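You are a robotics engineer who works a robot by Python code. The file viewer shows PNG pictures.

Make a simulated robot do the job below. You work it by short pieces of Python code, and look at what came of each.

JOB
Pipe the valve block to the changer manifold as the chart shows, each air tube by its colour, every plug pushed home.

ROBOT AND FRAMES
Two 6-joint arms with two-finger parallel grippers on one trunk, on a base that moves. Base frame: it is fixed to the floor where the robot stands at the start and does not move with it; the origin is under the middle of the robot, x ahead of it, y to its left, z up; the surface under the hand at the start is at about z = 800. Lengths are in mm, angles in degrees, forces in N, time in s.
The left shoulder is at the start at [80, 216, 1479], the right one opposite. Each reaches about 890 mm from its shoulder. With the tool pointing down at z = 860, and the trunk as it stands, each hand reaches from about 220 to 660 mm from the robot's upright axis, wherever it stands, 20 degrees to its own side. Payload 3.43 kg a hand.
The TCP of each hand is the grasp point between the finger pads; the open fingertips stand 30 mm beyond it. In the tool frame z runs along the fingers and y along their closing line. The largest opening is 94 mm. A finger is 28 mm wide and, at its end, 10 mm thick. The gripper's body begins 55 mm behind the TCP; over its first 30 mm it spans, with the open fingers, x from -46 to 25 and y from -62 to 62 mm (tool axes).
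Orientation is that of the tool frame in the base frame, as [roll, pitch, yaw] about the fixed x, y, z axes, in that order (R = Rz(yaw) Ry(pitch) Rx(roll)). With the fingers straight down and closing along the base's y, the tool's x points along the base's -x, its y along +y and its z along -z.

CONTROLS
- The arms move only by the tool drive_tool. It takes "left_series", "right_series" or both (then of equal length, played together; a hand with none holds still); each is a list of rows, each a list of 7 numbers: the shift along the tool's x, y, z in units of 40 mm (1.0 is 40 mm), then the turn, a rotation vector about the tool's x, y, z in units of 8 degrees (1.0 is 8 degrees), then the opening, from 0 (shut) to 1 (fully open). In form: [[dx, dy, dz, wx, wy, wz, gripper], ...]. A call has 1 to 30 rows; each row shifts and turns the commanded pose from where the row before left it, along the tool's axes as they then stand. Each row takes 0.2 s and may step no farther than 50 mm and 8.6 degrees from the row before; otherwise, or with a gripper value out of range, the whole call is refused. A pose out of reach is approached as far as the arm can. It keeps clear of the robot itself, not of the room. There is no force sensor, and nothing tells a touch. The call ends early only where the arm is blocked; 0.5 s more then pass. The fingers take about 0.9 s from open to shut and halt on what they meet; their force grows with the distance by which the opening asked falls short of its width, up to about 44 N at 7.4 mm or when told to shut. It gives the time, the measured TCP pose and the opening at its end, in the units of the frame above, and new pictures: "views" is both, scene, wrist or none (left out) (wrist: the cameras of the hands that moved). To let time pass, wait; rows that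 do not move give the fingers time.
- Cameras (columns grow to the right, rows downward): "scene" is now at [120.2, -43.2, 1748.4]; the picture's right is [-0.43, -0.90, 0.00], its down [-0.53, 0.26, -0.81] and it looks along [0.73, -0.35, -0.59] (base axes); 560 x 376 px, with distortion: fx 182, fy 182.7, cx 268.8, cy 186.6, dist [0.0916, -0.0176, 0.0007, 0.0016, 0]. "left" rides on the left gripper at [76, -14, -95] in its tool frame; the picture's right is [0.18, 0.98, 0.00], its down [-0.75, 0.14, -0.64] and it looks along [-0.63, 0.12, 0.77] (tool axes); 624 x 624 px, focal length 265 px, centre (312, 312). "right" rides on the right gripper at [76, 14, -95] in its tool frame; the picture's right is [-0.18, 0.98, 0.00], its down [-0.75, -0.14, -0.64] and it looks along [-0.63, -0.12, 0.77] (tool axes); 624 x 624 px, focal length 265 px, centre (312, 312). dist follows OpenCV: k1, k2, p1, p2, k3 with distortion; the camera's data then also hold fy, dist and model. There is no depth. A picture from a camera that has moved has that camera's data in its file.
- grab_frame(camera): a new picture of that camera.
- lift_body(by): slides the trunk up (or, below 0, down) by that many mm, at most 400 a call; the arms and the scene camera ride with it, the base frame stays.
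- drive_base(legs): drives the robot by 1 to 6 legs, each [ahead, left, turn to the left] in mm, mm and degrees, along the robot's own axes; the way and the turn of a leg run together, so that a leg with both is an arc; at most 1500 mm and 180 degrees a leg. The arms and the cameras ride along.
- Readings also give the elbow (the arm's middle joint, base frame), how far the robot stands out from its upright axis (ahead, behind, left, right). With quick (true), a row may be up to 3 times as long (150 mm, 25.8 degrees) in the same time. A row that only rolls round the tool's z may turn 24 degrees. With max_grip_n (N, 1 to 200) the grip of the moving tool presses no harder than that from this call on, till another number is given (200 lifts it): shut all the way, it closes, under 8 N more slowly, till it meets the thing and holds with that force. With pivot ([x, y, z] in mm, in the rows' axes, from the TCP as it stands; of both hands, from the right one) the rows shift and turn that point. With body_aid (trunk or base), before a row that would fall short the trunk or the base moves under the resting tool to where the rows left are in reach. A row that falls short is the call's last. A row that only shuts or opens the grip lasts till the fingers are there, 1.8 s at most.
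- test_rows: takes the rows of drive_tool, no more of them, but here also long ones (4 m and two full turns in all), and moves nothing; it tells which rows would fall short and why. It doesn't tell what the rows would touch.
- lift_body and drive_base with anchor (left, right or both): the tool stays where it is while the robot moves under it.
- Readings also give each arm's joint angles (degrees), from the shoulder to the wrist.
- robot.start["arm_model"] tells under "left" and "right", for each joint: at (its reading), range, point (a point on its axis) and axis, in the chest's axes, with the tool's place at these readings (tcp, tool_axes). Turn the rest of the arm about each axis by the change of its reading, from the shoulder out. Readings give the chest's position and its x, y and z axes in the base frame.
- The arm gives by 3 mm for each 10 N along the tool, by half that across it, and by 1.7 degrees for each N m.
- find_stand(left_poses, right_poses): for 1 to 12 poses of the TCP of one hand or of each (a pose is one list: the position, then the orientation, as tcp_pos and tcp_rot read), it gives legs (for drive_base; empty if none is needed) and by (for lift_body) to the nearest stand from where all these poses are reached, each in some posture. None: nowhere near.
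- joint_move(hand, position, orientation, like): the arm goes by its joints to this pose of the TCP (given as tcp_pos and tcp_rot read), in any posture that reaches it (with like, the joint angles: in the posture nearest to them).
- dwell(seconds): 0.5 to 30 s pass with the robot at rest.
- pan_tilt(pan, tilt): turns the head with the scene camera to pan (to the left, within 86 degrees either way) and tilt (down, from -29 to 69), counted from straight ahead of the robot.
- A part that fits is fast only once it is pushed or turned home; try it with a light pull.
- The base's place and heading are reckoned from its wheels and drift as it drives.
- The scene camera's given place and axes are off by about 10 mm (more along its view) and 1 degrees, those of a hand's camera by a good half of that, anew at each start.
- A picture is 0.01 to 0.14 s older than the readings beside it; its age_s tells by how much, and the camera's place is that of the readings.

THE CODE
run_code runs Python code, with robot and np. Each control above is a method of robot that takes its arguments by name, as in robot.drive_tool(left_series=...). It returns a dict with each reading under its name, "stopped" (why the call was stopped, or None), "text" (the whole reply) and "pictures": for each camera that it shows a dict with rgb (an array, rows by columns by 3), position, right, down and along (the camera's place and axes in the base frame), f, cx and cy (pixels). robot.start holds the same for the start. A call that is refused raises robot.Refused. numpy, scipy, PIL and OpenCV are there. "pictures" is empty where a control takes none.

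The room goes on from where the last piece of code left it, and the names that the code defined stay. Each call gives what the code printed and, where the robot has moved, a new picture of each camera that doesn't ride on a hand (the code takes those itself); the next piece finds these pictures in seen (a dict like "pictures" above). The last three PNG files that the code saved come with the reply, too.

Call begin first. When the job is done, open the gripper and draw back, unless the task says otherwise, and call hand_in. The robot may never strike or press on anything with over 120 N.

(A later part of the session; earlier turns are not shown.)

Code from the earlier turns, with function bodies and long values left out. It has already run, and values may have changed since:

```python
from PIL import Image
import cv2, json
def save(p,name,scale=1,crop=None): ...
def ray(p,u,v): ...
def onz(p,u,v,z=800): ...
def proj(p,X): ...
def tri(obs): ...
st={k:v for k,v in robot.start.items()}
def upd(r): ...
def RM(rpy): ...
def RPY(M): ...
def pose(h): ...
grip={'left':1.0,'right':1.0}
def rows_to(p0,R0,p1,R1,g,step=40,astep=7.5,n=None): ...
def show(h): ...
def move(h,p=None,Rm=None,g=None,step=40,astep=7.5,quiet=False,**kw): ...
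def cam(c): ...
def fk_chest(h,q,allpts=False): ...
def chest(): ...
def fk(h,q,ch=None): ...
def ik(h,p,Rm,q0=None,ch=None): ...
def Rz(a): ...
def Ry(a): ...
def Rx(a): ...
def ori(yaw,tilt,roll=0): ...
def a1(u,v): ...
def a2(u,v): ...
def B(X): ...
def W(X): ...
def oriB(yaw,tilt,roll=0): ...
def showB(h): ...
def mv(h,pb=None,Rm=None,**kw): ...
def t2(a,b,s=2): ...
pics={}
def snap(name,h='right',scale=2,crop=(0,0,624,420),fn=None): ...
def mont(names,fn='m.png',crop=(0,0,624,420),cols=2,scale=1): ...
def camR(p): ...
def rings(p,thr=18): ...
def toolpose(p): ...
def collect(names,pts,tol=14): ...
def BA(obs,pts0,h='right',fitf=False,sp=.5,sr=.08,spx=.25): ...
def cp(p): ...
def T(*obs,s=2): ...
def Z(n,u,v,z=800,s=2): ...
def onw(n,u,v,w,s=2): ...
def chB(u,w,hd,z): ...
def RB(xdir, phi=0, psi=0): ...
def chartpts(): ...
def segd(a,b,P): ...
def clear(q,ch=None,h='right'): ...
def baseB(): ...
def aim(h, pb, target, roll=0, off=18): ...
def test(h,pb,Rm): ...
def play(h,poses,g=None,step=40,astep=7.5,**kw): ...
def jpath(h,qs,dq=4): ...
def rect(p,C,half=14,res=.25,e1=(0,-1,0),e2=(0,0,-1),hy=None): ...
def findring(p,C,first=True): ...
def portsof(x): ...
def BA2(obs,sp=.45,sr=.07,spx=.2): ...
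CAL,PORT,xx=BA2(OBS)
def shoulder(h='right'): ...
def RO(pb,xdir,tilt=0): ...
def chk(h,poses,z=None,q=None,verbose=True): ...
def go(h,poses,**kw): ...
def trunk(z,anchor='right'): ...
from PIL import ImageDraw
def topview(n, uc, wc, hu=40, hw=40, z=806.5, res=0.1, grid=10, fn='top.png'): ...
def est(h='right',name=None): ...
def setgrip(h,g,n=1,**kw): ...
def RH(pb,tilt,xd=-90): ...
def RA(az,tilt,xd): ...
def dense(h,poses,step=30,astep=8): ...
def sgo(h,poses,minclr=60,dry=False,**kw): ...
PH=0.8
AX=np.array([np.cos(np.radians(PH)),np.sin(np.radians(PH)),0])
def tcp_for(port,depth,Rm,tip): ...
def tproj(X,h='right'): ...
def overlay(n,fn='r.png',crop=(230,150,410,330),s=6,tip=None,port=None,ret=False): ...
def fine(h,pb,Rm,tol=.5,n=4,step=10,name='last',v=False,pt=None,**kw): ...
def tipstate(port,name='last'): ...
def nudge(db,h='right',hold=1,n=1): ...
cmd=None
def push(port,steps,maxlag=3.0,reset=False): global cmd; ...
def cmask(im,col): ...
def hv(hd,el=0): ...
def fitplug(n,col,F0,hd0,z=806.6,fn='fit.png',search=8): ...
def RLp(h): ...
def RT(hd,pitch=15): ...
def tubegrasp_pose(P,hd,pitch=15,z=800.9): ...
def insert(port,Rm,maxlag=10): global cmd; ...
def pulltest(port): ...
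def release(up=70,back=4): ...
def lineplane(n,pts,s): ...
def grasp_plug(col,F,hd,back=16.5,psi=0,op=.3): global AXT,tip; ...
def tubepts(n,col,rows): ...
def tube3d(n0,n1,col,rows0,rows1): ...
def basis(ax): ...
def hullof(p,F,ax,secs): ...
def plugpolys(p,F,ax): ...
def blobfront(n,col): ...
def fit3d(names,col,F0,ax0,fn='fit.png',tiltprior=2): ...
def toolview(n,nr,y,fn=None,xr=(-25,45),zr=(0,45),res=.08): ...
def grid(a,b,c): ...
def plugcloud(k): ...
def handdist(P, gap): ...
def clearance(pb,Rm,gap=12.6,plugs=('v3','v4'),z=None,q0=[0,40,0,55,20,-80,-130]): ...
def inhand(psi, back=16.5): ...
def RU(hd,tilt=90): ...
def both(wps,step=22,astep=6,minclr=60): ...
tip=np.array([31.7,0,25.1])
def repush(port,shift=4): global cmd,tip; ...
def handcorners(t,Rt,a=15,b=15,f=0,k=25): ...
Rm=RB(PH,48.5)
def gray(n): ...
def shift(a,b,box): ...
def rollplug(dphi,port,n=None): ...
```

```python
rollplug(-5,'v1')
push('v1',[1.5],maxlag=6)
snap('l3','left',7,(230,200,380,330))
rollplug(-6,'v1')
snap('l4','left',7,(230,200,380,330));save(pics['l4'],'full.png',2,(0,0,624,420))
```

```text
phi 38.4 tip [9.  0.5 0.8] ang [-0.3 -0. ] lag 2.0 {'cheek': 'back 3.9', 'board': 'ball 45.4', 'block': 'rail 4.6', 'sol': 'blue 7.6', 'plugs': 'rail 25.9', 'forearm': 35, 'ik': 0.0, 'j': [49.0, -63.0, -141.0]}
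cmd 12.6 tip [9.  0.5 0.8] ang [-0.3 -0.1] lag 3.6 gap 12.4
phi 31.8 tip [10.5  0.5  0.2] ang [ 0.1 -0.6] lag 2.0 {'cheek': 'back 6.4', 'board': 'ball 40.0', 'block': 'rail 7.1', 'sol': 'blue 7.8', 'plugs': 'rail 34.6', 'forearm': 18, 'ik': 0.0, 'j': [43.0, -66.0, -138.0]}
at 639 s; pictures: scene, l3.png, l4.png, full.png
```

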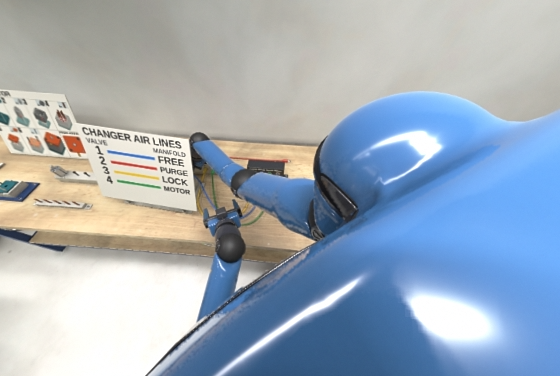

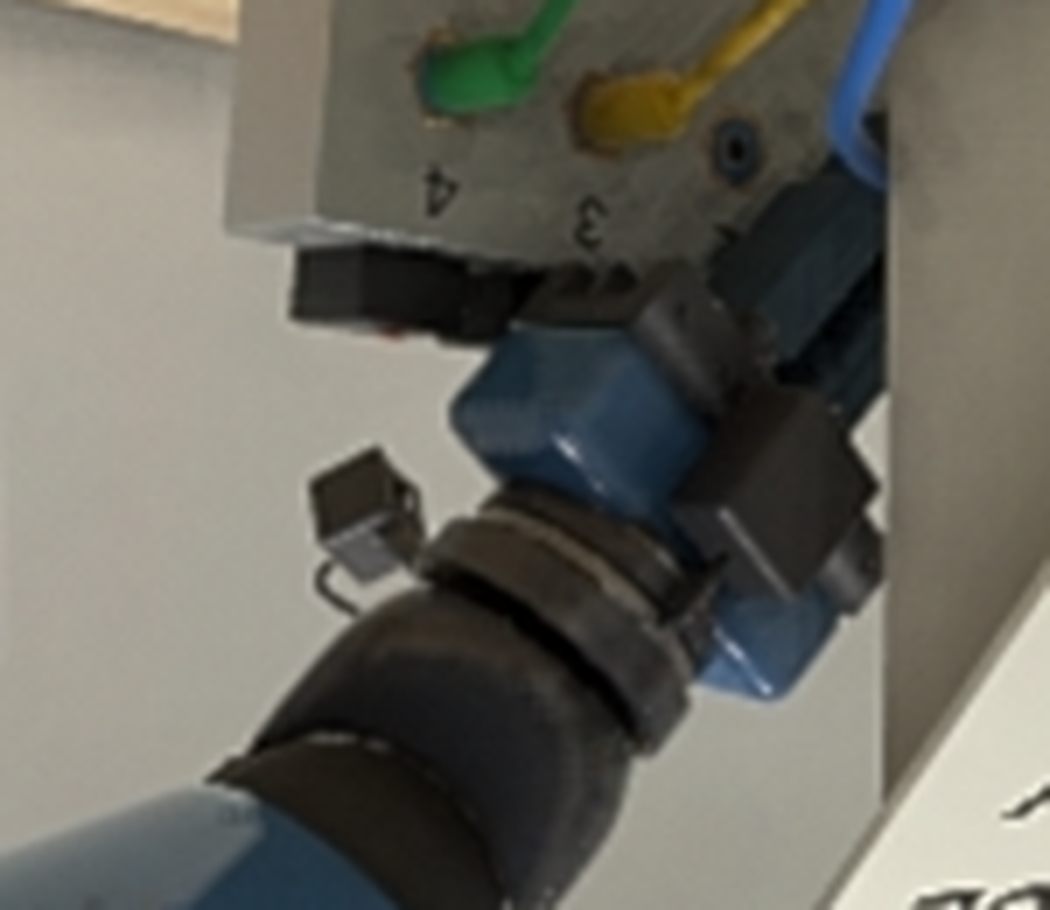

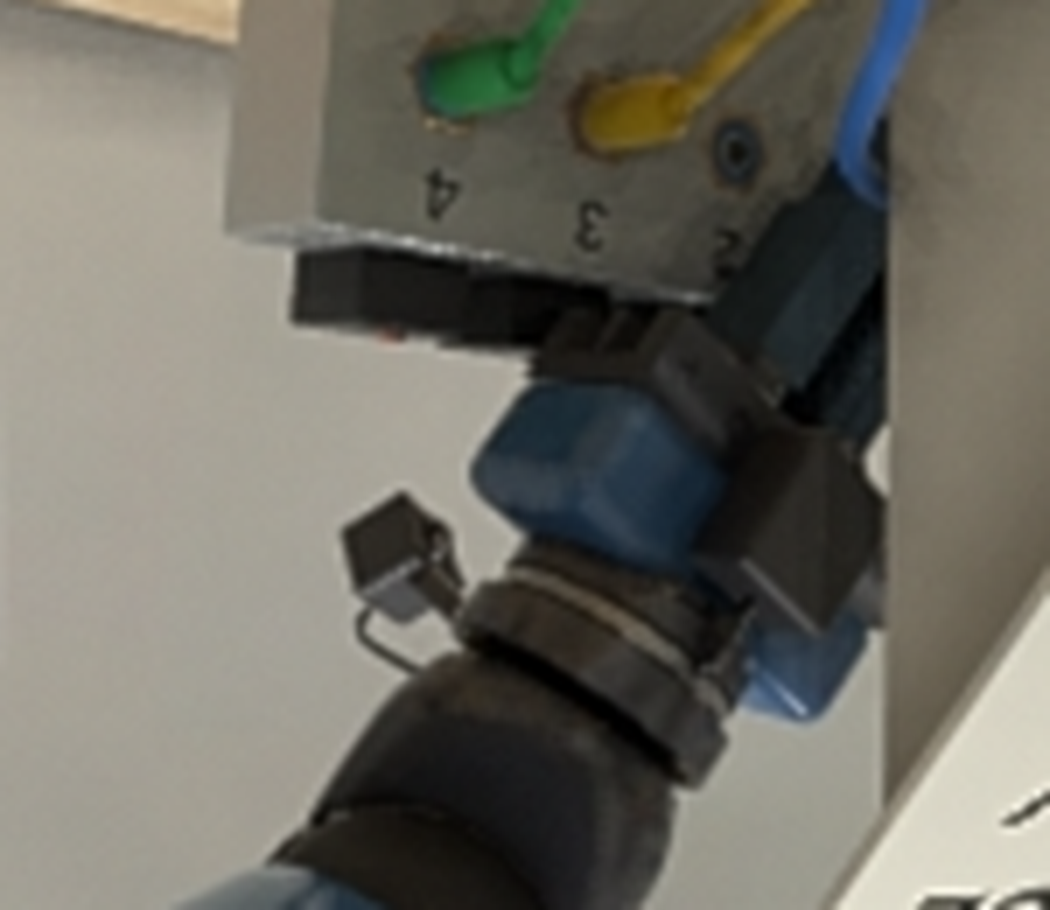

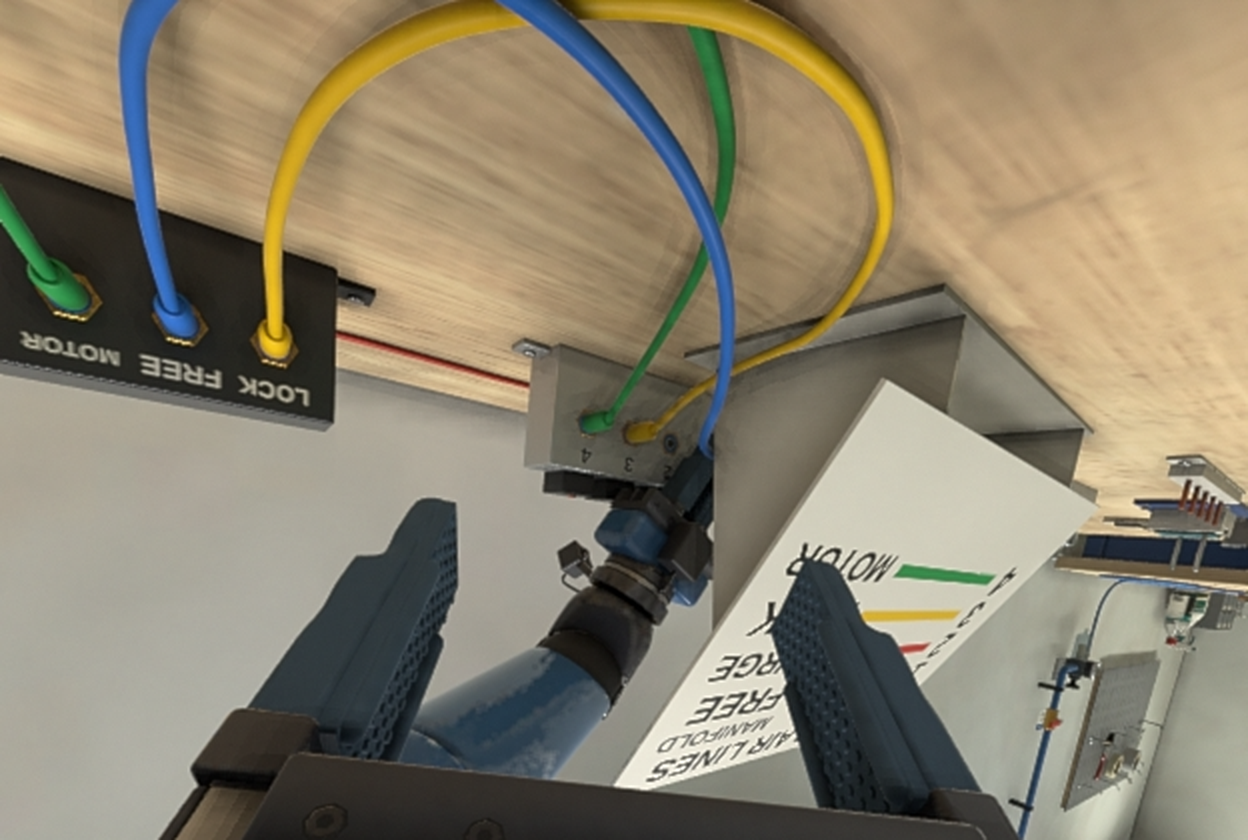

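```python
rollplug(-1.5,'v1')
hist=[]
for i in range(12):
    push('v1',[1.5],maxlag=20);x,a=toolpose(pics['last']);d=(B(x+a@tip)-PORT['v1'])@AX;hist.append(d);lag=cmd-d
    if d>14.3 and lag>7.2 and len(hist)>2 and hist[-2]>14: print('home');break
    if lag>10: print('lag limit');break
snap('l4','left',7,(230,200,380,330))
```

```text
phi 30.6 tip [11.  -0.1  0.6] ang [ 0.3 -0.6] lag 1.6 {'cheek': 'back 7.3', 'board': 'ball 39.4', 'block': 'fing 8.5', 'sol': 'rail 7.0', 'plugs': 'rail 36.8', 'forearm': 15, 'ik': 0.0, 'j': [41.0, -66.0, -138.0]}
cmd 14.1 tip [10.7 -0.1  0.2] ang [ 0.4 -0.7] lag 3.4 gap 12.4
cmd 15.6 tip [10.2  0.7 -0.5] ang [ 0.5 -0.7] lag 5.4 gap 12.4
cmd 17.1 tip [11.3 -0.3 -0.1] ang [ 0.5 -0.8] lag 5.7 gap 12.4
cmd 18.6 tip [11.3 -0.3 -0.3] ang [ 0.4 -0.9] lag 7.3 gap 12.4
cmd 20.1 tip [11.9 -0.2 -0.4] ang [ 0.6 -1.1] lag 8.2 gap 12.4
cmd 21.6 tip [14.1 -0.1  0.4] ang [ 0.  -0.6] lag 7.5 gap 12.4
cmd 23.1 tip [14.7  0.3  0.9] ang [-0.3 -0.5] lag 8.4 gap 12.4
home
at 643 s; pictures: scene, l4.png
```

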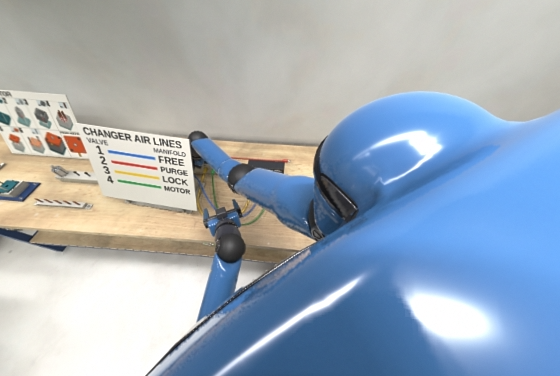

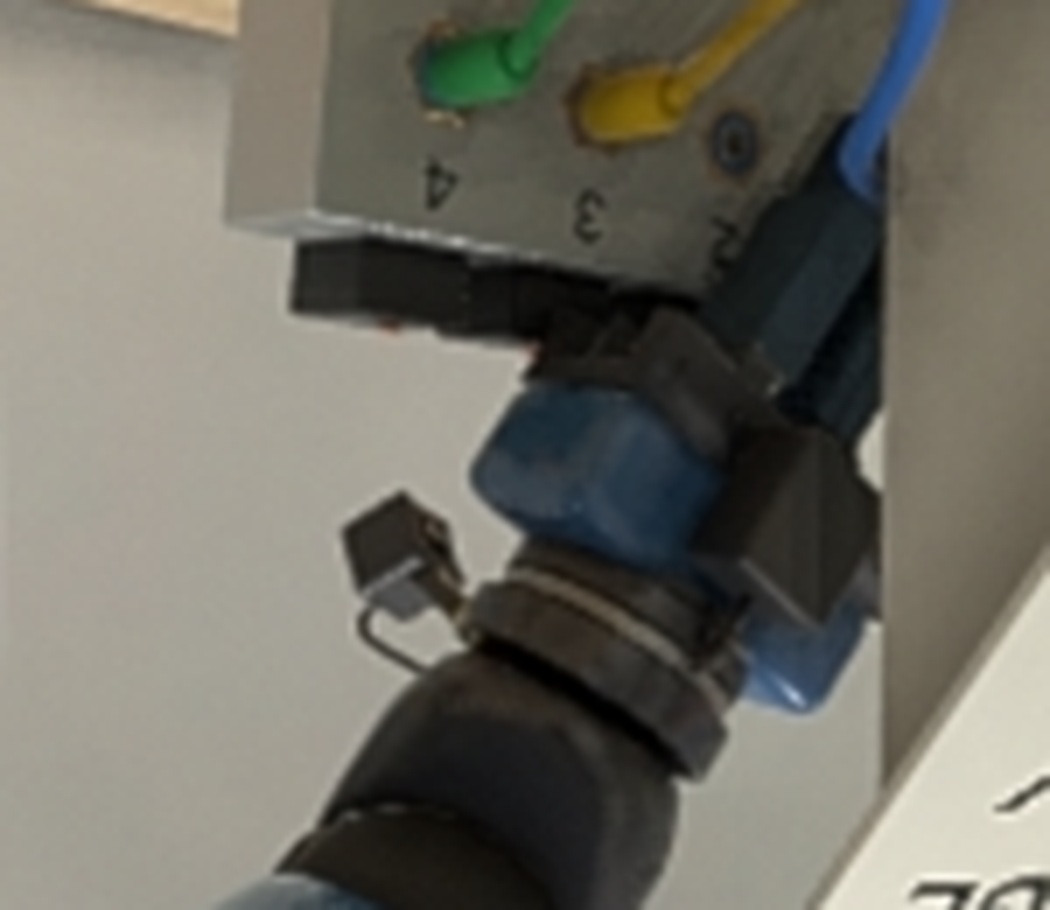

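```python
push('v1',[1.5],maxlag=11)
t,Rt=toolpose(pics['last']);print(clearance(B(t),Rt,12.4))
pulltest('v1')
overlay('last',tip=tip,port='v1',s=3,crop=(130,80,480,360))
```

```text
cmd 24.6 tip [14.4 -0.2 -0.3] ang [-0.4 -0.4] lag 10.1 gap 12.4
{'cheek': 'back 9.5', 'board': 'ball 40.7', 'block': 'fing 5.5', 'sol': 'rail 4.9', 'plugs': 'rail 36.2', 'forearm': 15, 'ik': 0.0, 'j': [37.0, -64.0, -138.0]}
cmd 22.0 tip [15.8  0.3 -0.3] ang [-0.4 -0.3] lag 6.2 gap 12.4
cmd 19.5 tip [15.9  0.4 -0.3] ang [-0.3 -0.2] lag 3.6 gap 12.4
cmd 16.9 tip [14.6  0.2 -0.5] ang [-0.3 -0.1] lag 2.3 gap 12.4
cmd 14.4 tip [14.6  0.2 -0.5] ang [-0.3  0. ] lag -0.2 gap 12.4
cmd 11.8 tip [14.6  0.2 -0.5] ang [-0.2  0. ] lag -2.7 gap 12.4
moved on pull 0.1
cmd 14.0 tip [14.6  0.2 -0.4] ang [-0.3  0. ] lag -0.6 gap 12.4
at 646 s; pictures: scene, r.png
```

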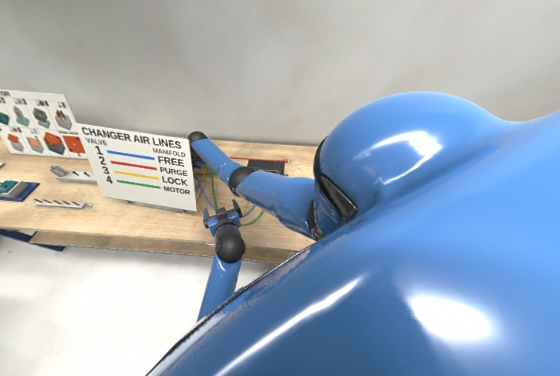

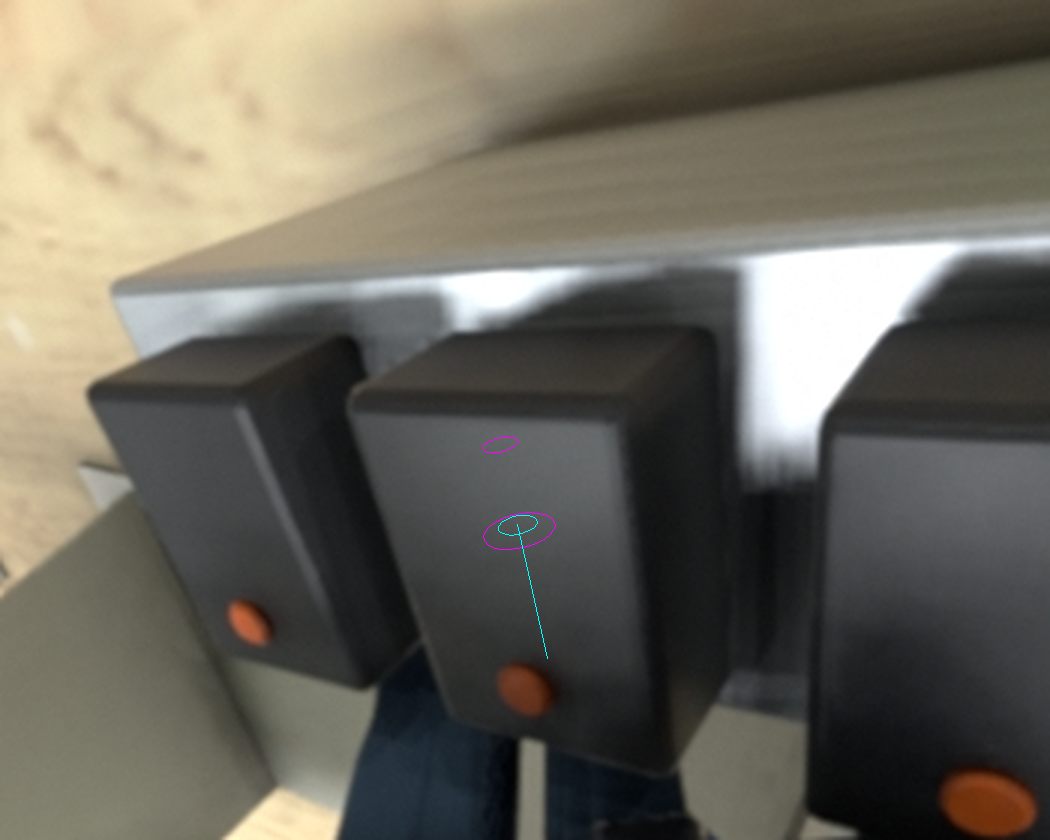

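```python
t,Rt=toolpose(pics['last']);p0=B(t);z0=B(Rt[:,2]);print(st['chest position'])
for d in (0,15,30,50,70,100):
    print(d,clearance(p0-[1.5,0,0]-z0*d,Rt,24))
print()
for d,ph in ((15,32),(30,36),(50,40),(70,43),(100,45)):
    R_=RB(PH,ph);print(d,ph,clearance(p0-[1.5,0,0]-z0*d,R_,24))
```

```text
[169.9, -169.2, 1320.6]
0 {'cheek': 'back 7.5', 'board': 'ball 38.7', 'block': 'fing 7.0', 'sol': 'rail 6.4', 'plugs': 'fing 34.3', 'forearm': 14, 'ik': 0.0, 'j': [41.0, -66.0, -137.0]}
15 {'cheek': 'back 10.5', 'board': 'ball 32.7', 'block': 'fing 7.2', 'sol': 'rail 6.7', 'plugs': 'fing 34.3', 'forearm': 15, 'ik': 0.0, 'j': [48.0, -70.0, -136.0]}
30 {'cheek': 'back 13.6', 'board': 'ball 26.5', 'block': 'fing 7.3', 'sol': 'fing 13.1', 'plugs': 'fing 36.1', 'forearm': 15, 'ik': 0.0, 'j': [53.0, -73.0, -135.0]}
50 {'cheek': 'back 18.9', 'board': 'ball 19.4', 'block': 'tip 8.2', 'sol': 'fing 13.2', 'plugs': 'tip 40.5', 'forearm': 15, 'ik': 0.0, 'j': [59.0, -78.0, -134.0]}
70 {'cheek': 'back 27.3', 'board': 'ball 17.6', 'block': 'tip 13.5', 'sol': 'tip 14.2', 'plugs': 'tip 46.2', 'forearm': 15, 'ik': 0.0, 'j': [64.0, -82.0, -133.0]}
100 {'cheek': 'tip 38.4', 'board': 'cyl 22.4', 'block': 'tip 37.5', 'sol': 'tip 22.8', 'plugs': 'tip 65.2', 'forearm': 25, 'ik': 0.0, 'j': [71.0, -88.0, -132.0]}

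15 32 {'cheek': 'back 11.0', 'board': 'ball 35.2', 'block': 'fing 7.1', 'sol': 'rail 6.0', 'plugs': 'fing 34.2', 'forearm': 20, 'ik': 0.0, 'j': [48.0, -69.0, -137.0]}
30 36 {'cheek': 'back 14.8', 'board': 'ball 35.3', 'block': 'fing 7.2', 'sol': 'rail 11.0', 'plugs': 'fing 35.7', 'forearm': 30, 'ik': 0.0, 'j': [56.0, -71.0, -138.0]}
50 40 {'cheek': 'back 26.2', 'board': 'ball 39.3', 'block': 'tip 8.3', 'sol': 'fing 13.2', 'plugs': 'fing 43.4', 'forearm': 40, 'ik': 0.0, 'j': [63.0, -72.0, -138.0]}
70 43 {'cheek': 'tip 32.3', 'board': 'ball 45.5', 'block': 'tip 13.6', 'sol': 'tip 14.3', 'plugs': 'tip 51.0', 'forearm': 47, 'ik': 0.0, 'j': [69.0, -74.0, -138.0]}
100 45 {'cheek': 'tip 37.6', 'board': 'back 43.0', 'block': 'tip 37.7', 'sol': 'tip 23.2', 'plugs': 'tip 67.7', 'forearm': 56, 'ik': 0.0, 'j': [76.0, -78.0, -137.0]}
at 646 s; pictures: none, as the robot has not moved
```

```python
setgrip('right',.25,2)
tt,RR=pose('right');c0=B(tt);print(c0,p0)
wp=[(c0-[1.5,0,0]-z0*d,RB(PH,ph)) for d,ph in ((15,32),(30,36),(50,40),(70,43),(100,45),(130,45))]
sgo('right',wp,minclr=5,step=8,astep=3)
snap('l4','left',7,(230,200,380,330));snap('a','right',2,(0,0,624,420))
```

```text
gap 23.5
[843.1 395.  871.3] [844.  396.6 871.2]
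plan: err 0.0 chart clr 51 elbow z 1033 end q [  11.3   32.     0.    82.    33.3  -82.9 -135.1]
right B [843.6 330.  983.7] x [1.0, 0.017, 0.002] z [-0.011, 0.707, -0.707] gap 23.5 q [11.5, 32.4, 0.0, 81.4, 33.4, -82.8, -135.8] t 651.9
at 652 s; pictures: scene, l4.png, a.png
```

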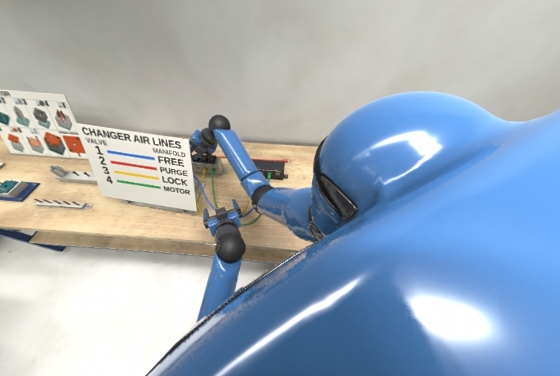

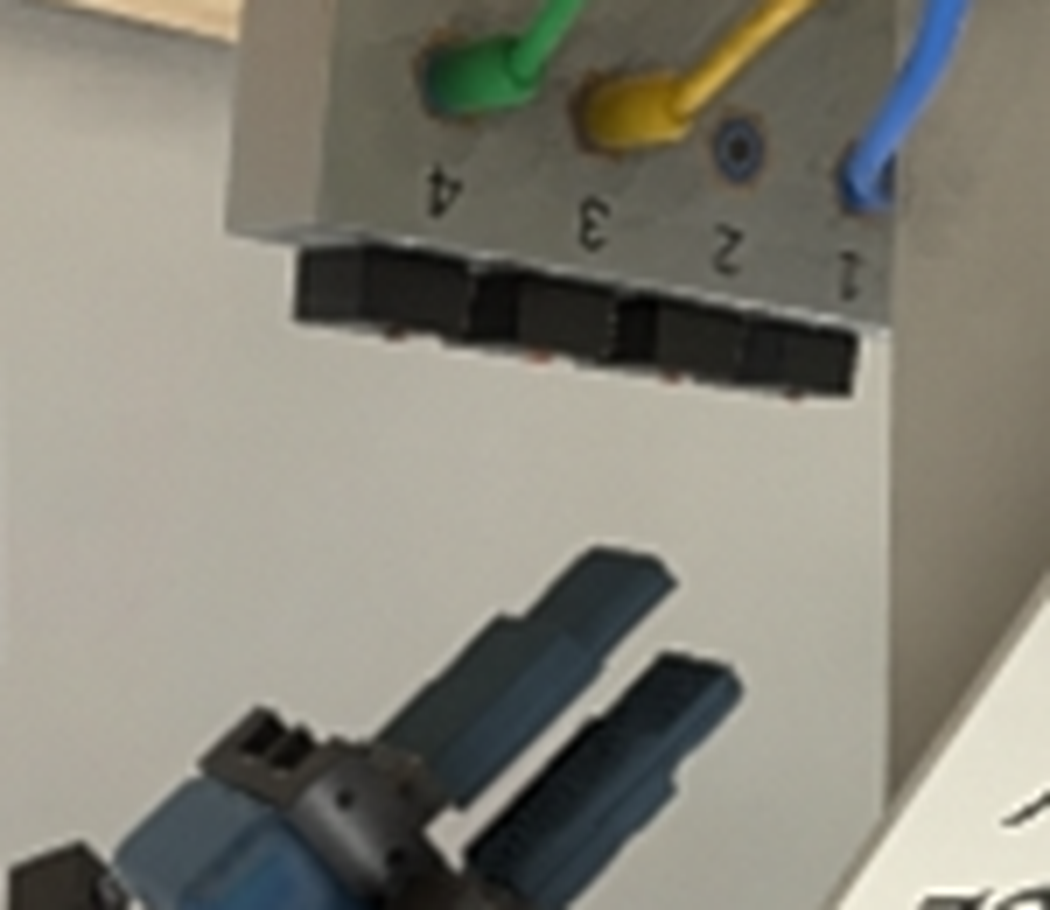

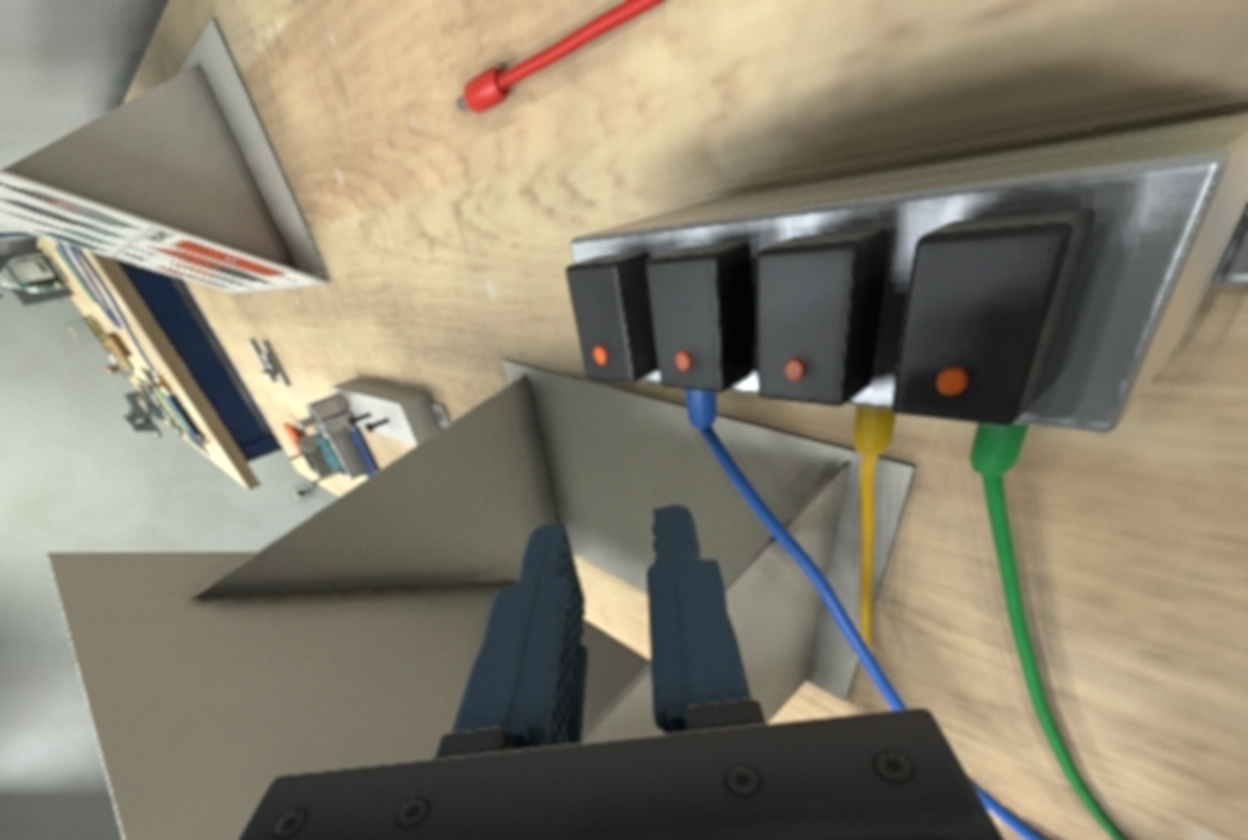

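```python
pv=np.array([838,345,945.]);Rv=RA(85,35,-85)
print(B(Rv[:,0]),B(Rv[:,2]),pv+B(Rv@CAL['right'][0]),clearance(pv,Rv,60,plugs=('v1','v3','v4')))
grip['right']=.6
sgo('right',[([840,290,1000],RA(85,40,-40)),([838,300,990],RA(85,38,-85)),(pv,Rv)],minclr=40,dry=True)
```

```text
[ 0.1 -0.8 -0.6] [ 0.   0.6 -0.8] [824.8 216.1 980. ] {'cheek': 'fing 5.2', 'board': 'ball 22.5', 'block': 'tip 30.8', 'sol': 'tip 13.1', 'plugs': 'tip 58.4', 'forearm': 24, 'ik': 0.0, 'j': [75.0, -82.0, -48.0]}
plan: err 0.0 chart clr 60 elbow z 1023 end q [  6.7  34.2   0.   75.2  21.8 -81.9 -47.7]
at 652 s; pictures: none, as the robot has not moved
```

```python
pv=np.array([840,335,960.]);Rv=RA(88,40,-78)
print(pv+B(Rv@CAL['right'][0]),clearance(pv,Rv,28,plugs=('v1','v3','v4')))
grip['right']=.3
sgo('right',[([840,290,1000],RA(88,42,-40)),([840,305,985],RA(88,40,-78)),(pv,Rv)],minclr=40,step=15)
p=snap('a','right',5,(200,130,420,330))
save(p,'full.png',2,(0,0,624,420))
```

```text
[839.5 202.9 983.7] {'cheek': 'tip 26.6', 'board': 'blue 28.8', 'block': 'tip 47.1', 'sol': 'tip 29.5', 'plugs': 'tip 70.2', 'forearm': 48, 'ik': 0.0, 'j': [79.0, -82.0, -56.0]}
plan: err 0.0 chart clr 75 elbow z 1023 end q [  9.1  32.5   0.   79.1  27.5 -82.  -56. ]
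right B [837.6 334.3 959. ] x [0.219, -0.749, -0.625] z [0.023, 0.645, -0.764] gap 28.3 q [9.2, 32.1, 0.0, 79.6, 27.5, -82.2, -56.1] t 656.0
at 656 s; pictures: scene, a.png, full.png
```

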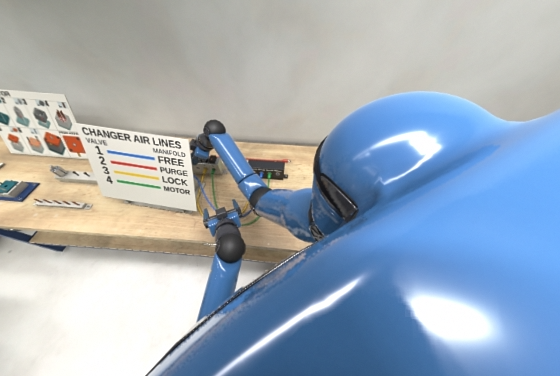

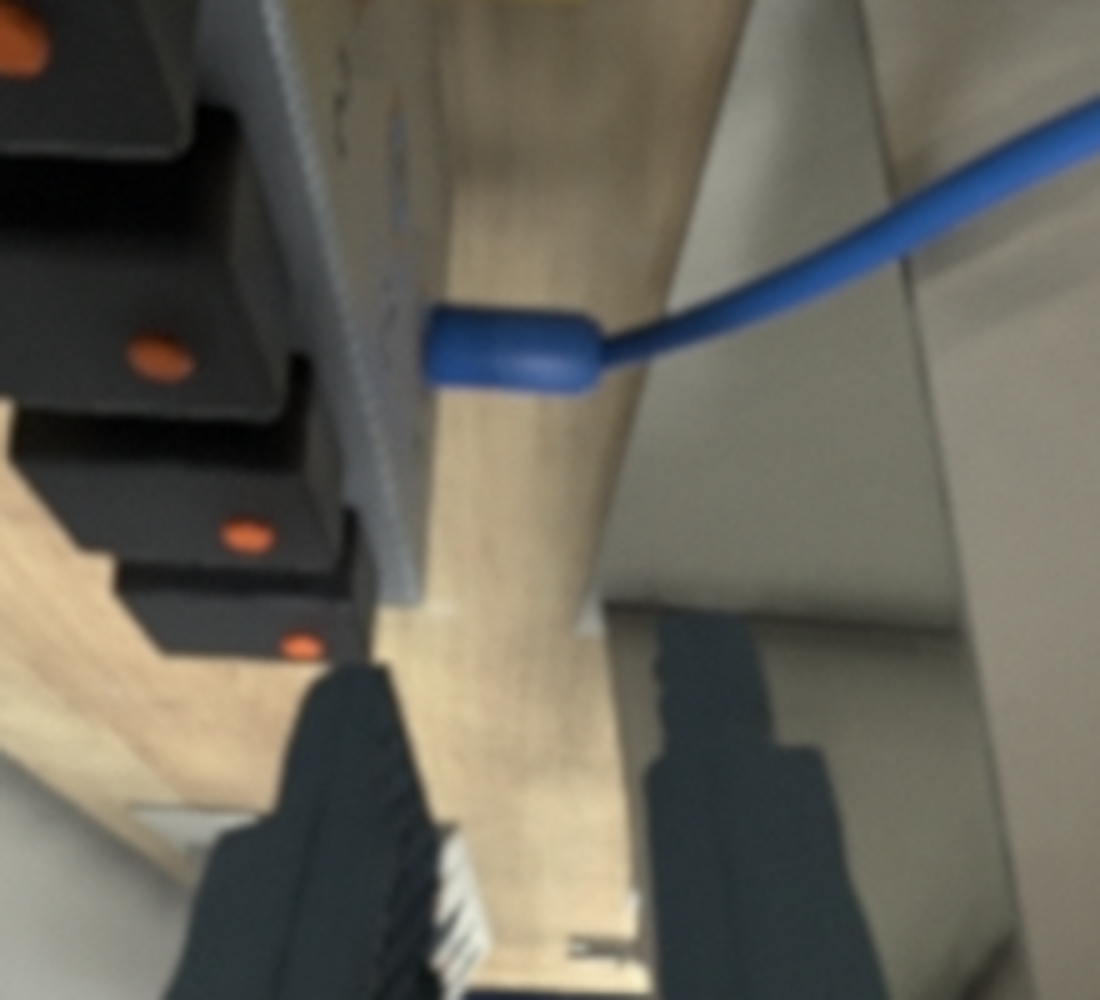

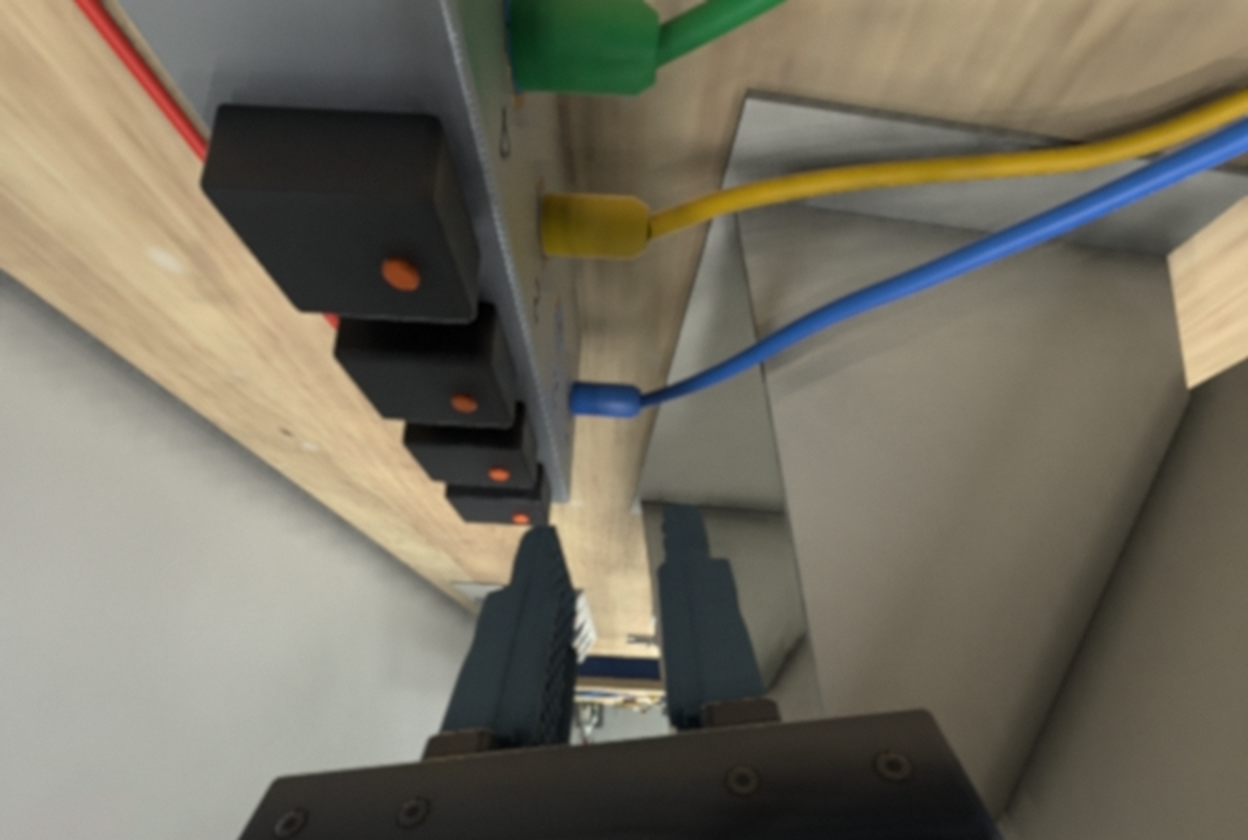

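```python
p=cp('a');crop=(230,0,420,230);s=5
I=Image.fromarray(np.asarray(p['rgb']).astype(np.uint8)).crop(crop);I=I.resize((I.width*s,I.height*s),Image.LANCZOS);d=ImageDraw.Draw(I)
for k in('v1','v3','v4'):
    b,s_=plugpolys(p,PORT[k],AX);pts=[tuple((q-crop[:2])*s) for q in b];d.line(pts+pts[:1],fill=(255,0,255))
I.save('r.png')
def rayB(n,uv):
    p=cp(n);dv=np.array(p['along'])+(uv[0]-p['cx'])/p['f']*np.array(p['right'])+(uv[1]-p['cy'])/p['f']*np.array(p['down']);return B(p['position']),B(dv/np.linalg.norm(dv))
def onw(n,uv,w): o,dv=rayB(n,uv);return o+dv*(w-o[1])/dv[1]
print('tube at cheek',onw('a',(381,176),357))
for uv in((369.5,108),(382,184),(402,305)): print('cheek edge',onw('a',uv,359))
```

```text
tube at cheek [795.  357.  863.2]
cheek edge [802.8 359.  809.5]
cheek edge [793.7 359.  867.4]
cheek edge [781.1 359.  947.9]
at 656 s; pictures: r.png
```

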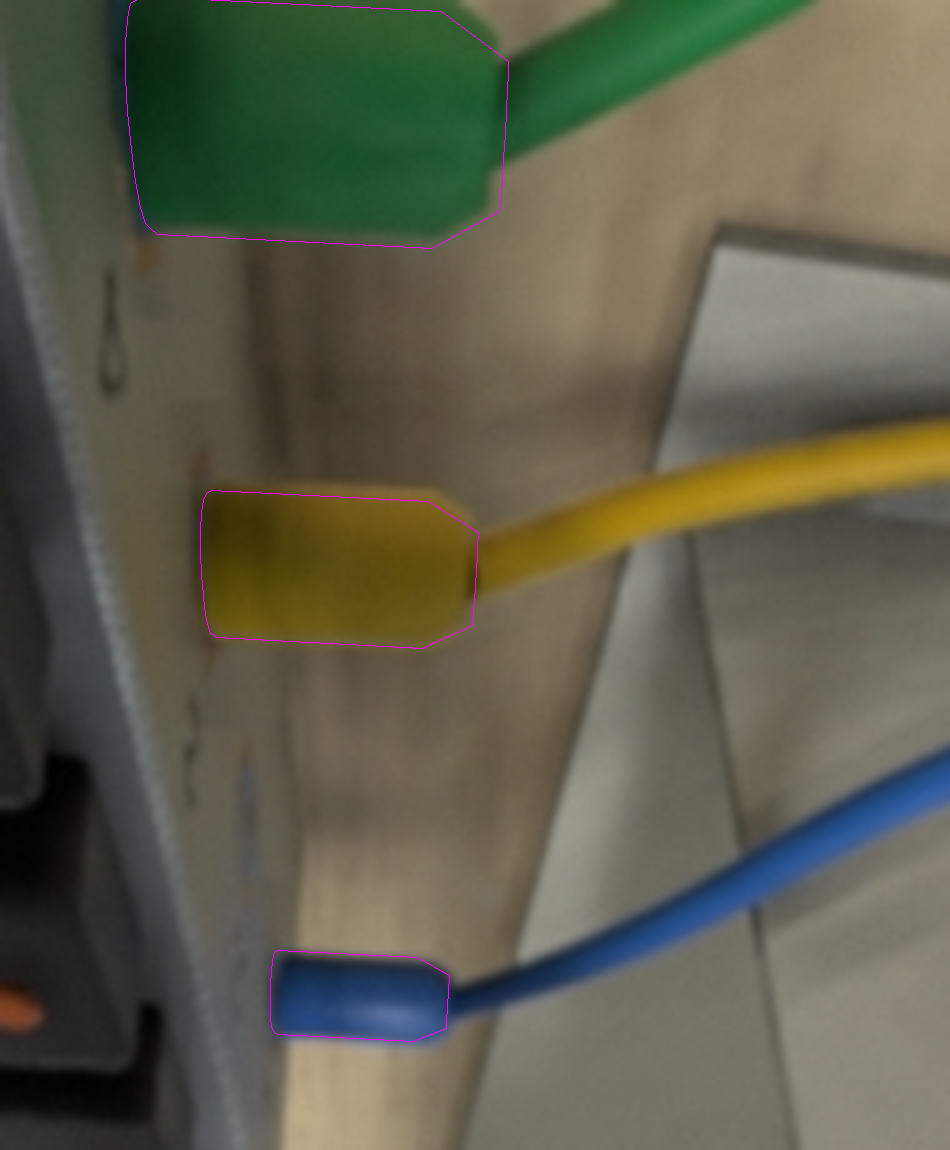

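```python
grip['right']=.33
sgo('right',[([845,260,1010],RA(85,35,-80)),([900,100,1000],RA(60,12,-88)),([1000,-50,930],RB(-90))],minclr=40)
est('right','rr');save(pics['rr'],'rr.png',2,(0,0,624,420))
F,hd=fitplug('rr','red',[1006,-72],-90,search=16)
```

```text
plan: err 13.0 chart clr 77 elbow z 1025 end q [  40.7   39.1    0.    70.6   -0.  -109.7  -79. ]
NOT RUN (13.006112918943098, array([ 900.,  100., 1000.]), array([  24.9,   29.8,    0. ,   98.4,    7.6, -115. ,  -61. ]))
Traceback (most recent call last):
  File "code134", line 2, in <module>
    sgo('right',[([845,260,1010],RA(85,35,-80)),([900,100,1000],RA(60,12,-88)),([1000,-50,930],RB(-90))],minclr=40)
    ~~~^^^^^^^^^^^^^^^^^^^^^^^^^^^^^^^^^^^^^^^^^^^^^^^^^^^^^^^^^^^^^^^^^^^^^^^^^^^^^^^^^^^^^^^^^^^^^^^^^^^^^^^^^^^^
  File "code38", line 15, in sgo
    if worst[0]>1.5 or mc<minclr or ez<880: print('NOT RUN',worst);raise RuntimeError('plan refused')
                                                                   ^^^^^^^^^^^^^^^^^^^^^^^^^^^^^^^^^^
RuntimeError: plan refused
at 656 s; pictures: none, as the robot has not moved
```

```python
sgo('right',[([845,250,985],RA(85,35,-80))],minclr=40)
trunk(1345,'right')
sgo('right',[([900,100,975],RA(35,20,-88)),([1000,-50,930],RB(-90))],minclr=40)
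est('right','rr');save(pics['rr'],'rr.png',2,(0,0,624,420))
F,hd=fitplug('rr','red',[1006,-72],-90,search=16)
```

```text
plan: err 0.0 chart clr 84 elbow z 1016 end q [ 15.2  27.5   0.   94.4  25.6 -96.3 -54.7]
right B [847.3 249.5 986.8] x [0.189, -0.811, -0.553] z [0.051, 0.571, -0.819] gap 31.2 q [15.5, 27.7, 0.0, 94.5, 25.8, -96.8, -54.8] t 657.7
chest [169.2, -168.5, 1341.7]
right B [844.7 248.7 985.3] x [0.189, -0.811, -0.553] z [0.049, 0.571, -0.82] gap 31.2 q [15.4, 26.2, 0.0, 92.5, 25.6, -93.7, -56.3] t 658.8
left B [596.6 154.5 979.5] x [-0.462, -0.217, -0.86] z [0.739, 0.442, -0.509] gap 94.2 q [-59.3, 1.1, 0.0, 114.5, -35.6, -67.1, 34.6] t 658.8
plan: err 0.0 chart clr 127 elbow z 1021 end q [  40.8   38.5    0.    67.9    0.  -106.4  -79.1]
right B [999.7 -49.6 930. ] x [-0.002, -1.0, 0.002] z [-0.0, -0.002, -1.0] gap 31.2 q [40.7, 38.4, 0.0, 68.1, -0.1, -106.5, -78.9] t 661.5
plug red front [996.  -74.3] heading -88.0
at 662 s; pictures: scene, rr.png, fit.png
```

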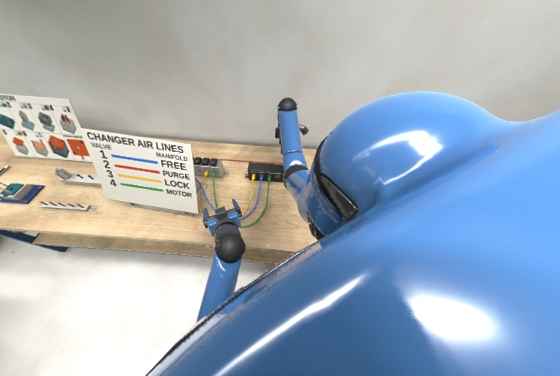

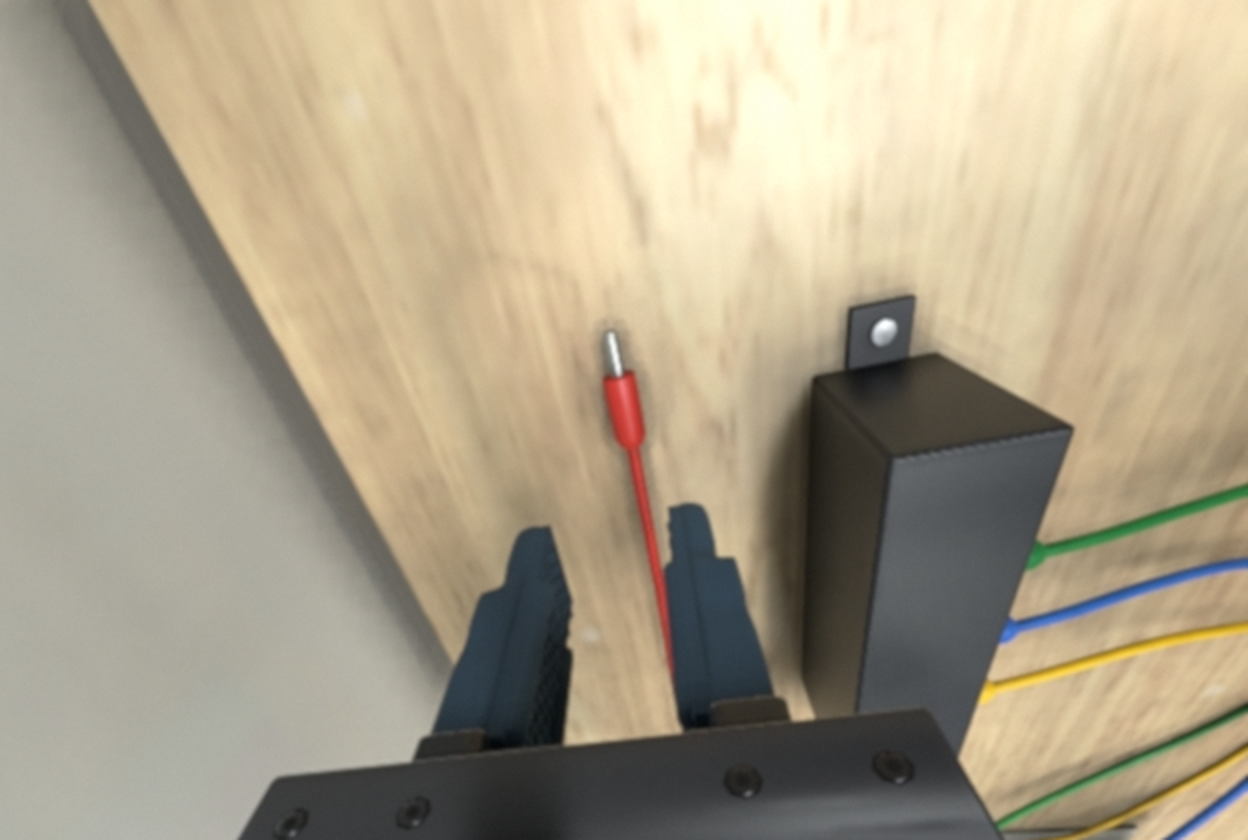

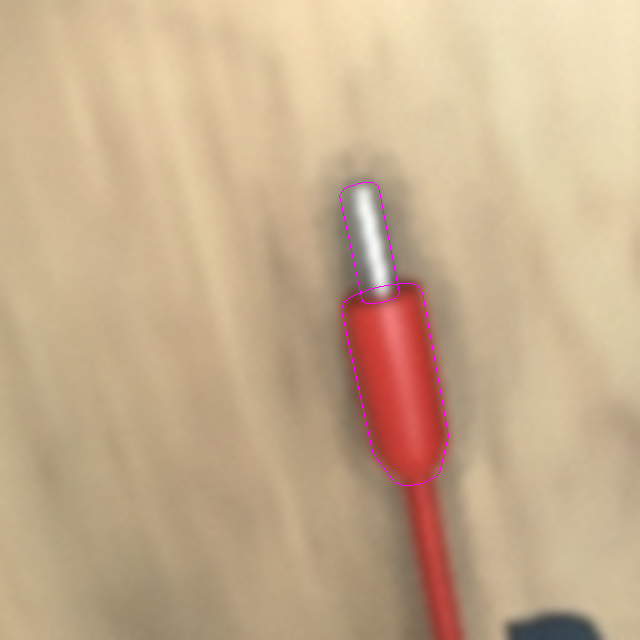

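```python
pg=F-17.5*hv(hd);pg[2]=875
sgo('right',[(pg,RB(hd))])
est('right','rr');F,hd=fitplug('rr','red',F,hd,search=4)
grasp_plug('red',F,hd,back=17.5)
overlay('g2',tip=tip,s=5)
```

```text
plan: err 0.0 chart clr 368 elbow z 1071 end q [ 41.4  36.2   0.   62.1  -0.  -98.2 -81.6]
right B [994.7 -55.1 875.4] x [0.033, -0.999, 0.002] z [0.0, -0.002, -1.0] gap 31.2 q [41.3, 36.2, 0.0, 62.0, -0.1, -98.3, -81.4] t 662.9
plug red front [996.1 -73.9] heading -87.4
fine [995.5 -57.4 841.4] err [-0.2  1.   0.2] 0.34 gap 28.2
fine [995.4 -55.2 831.7] err [-0.1 -1.2 -0.1] 0.31 gap 28.2
plug red front [996.1 -75. ] heading -87.3
gap 12.2
tip in tool [35.8  0.1 25.1] [35.7  0.2 24.7] [1.0, -0.006, 0.002]
at 667 s; pictures: scene, fit.png, r.png
```

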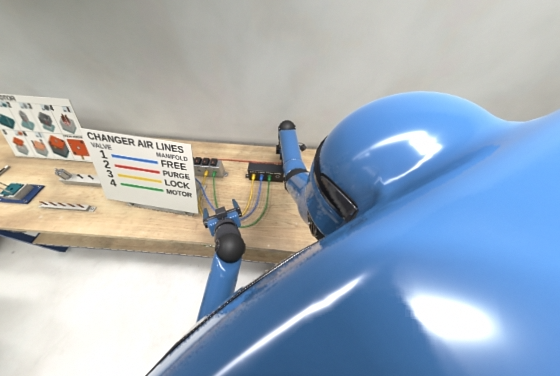

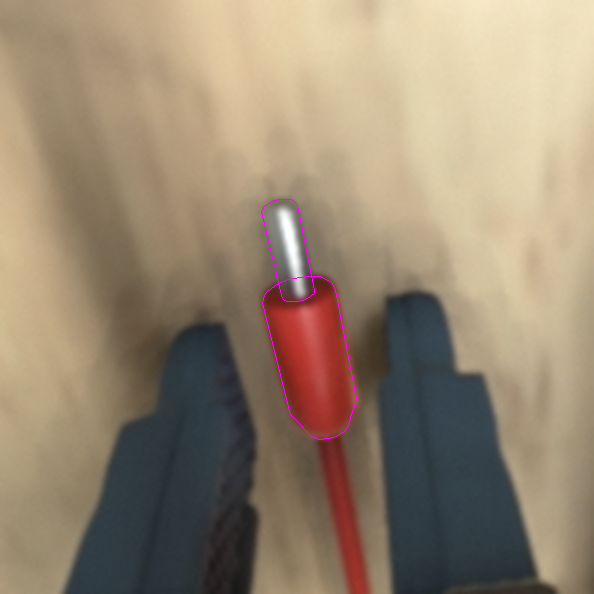

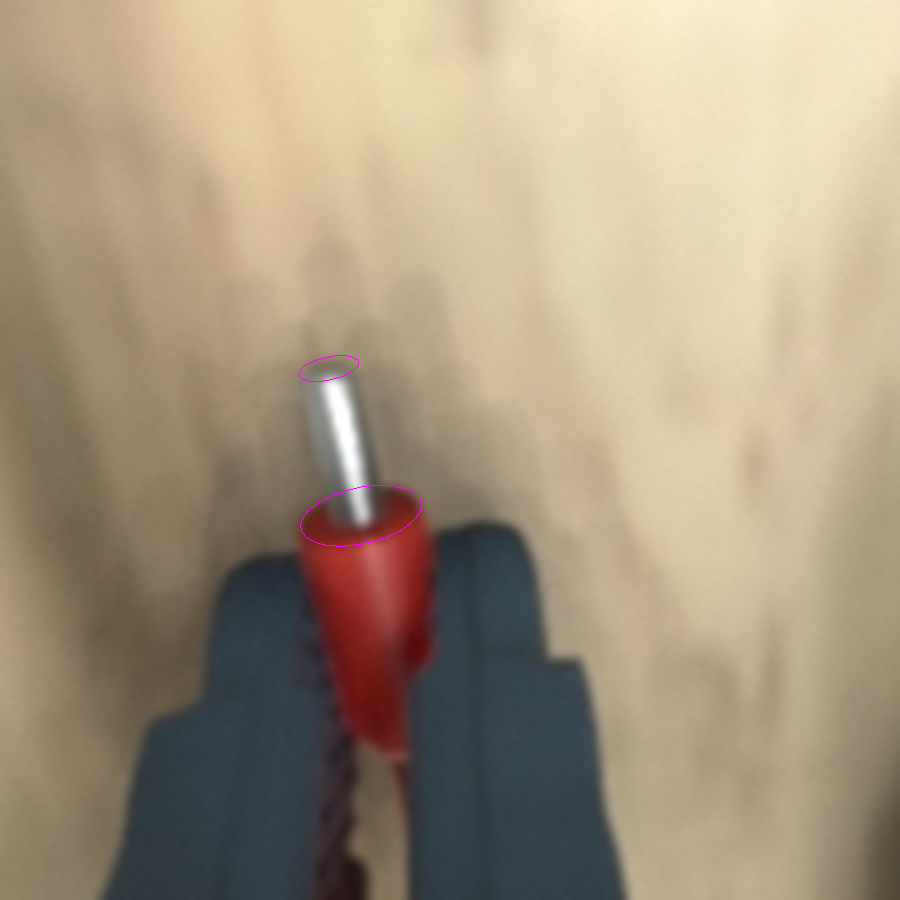

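```python
sgo('right',[([998,-57,900],RB(-88))],step=12)
trunk(1490,None)
wp=[([1005,-58,1200],RH([1005,-58,1200],32)),([1010,-55,1380],RH([1010,-55,1380],60))]
sgo('right',wp)
sgo('left',[([600,190,1100],oriB(0,70))])
snap('l','left',1.5,(0,0,624,624))
```

```text
plan: err 0.0 chart clr 371 elbow z 1073 end q [  41.5   37.1    0.    65.    -0.  -102.   -81.7]
right B [998.2 -58.2 900.3] x [0.042, -0.999, -0.005] z [-0.002, 0.005, -1.0] gap 12.2 q [41.6, 37.1, 0.0, 65.2, 0.4, -102.3, -82.2] t 668.9
chest [168.2, -168.5, 1487.9]
right B [ 998.5  -58.4 1048.1] x [0.042, -0.999, -0.005] z [-0.002, 0.005, -1.0] gap 12.2 q [41.6, 36.9, 0.0, 65.6, 0.4, -102.4, -82.1] t 671.2
left B [ 596.6  155.1 1127.3] x [-0.46, -0.214, -0.862] z [0.741, 0.442, -0.506] gap 94.2 q [-59.2, 1.1, 0.0, 114.6, -35.5, -67.2, 34.4] t 671.2
plan: err 0.0 chart clr 386 elbow z 1187 end q [ 41.5  34.4   0.  120.9   0.  -95.2 -79.7]
right B [1007.4  -53.2 1381.5] x [0.081, -0.984, -0.156] z [0.855, 0.149, -0.497] gap 12.2 q [41.0, 33.9, 0.0, 121.8, -0.7, -95.5, -79.3] t 674.5
plan: err 0.0 chart clr 228 elbow z 1124 end q [-36.8  -5.7   0.  110.7  23.2 -37.9 -23.8]
left B [ 600.   189.2 1100.4] x [-0.347, -0.005, -0.938] z [0.938, -0.004, -0.347] gap 94.2 q [-37.0, -5.9, 0.0, 110.9, 23.0, -38.1, -23.4] t 676.5
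at 677 s; pictures: scene, l.png
```

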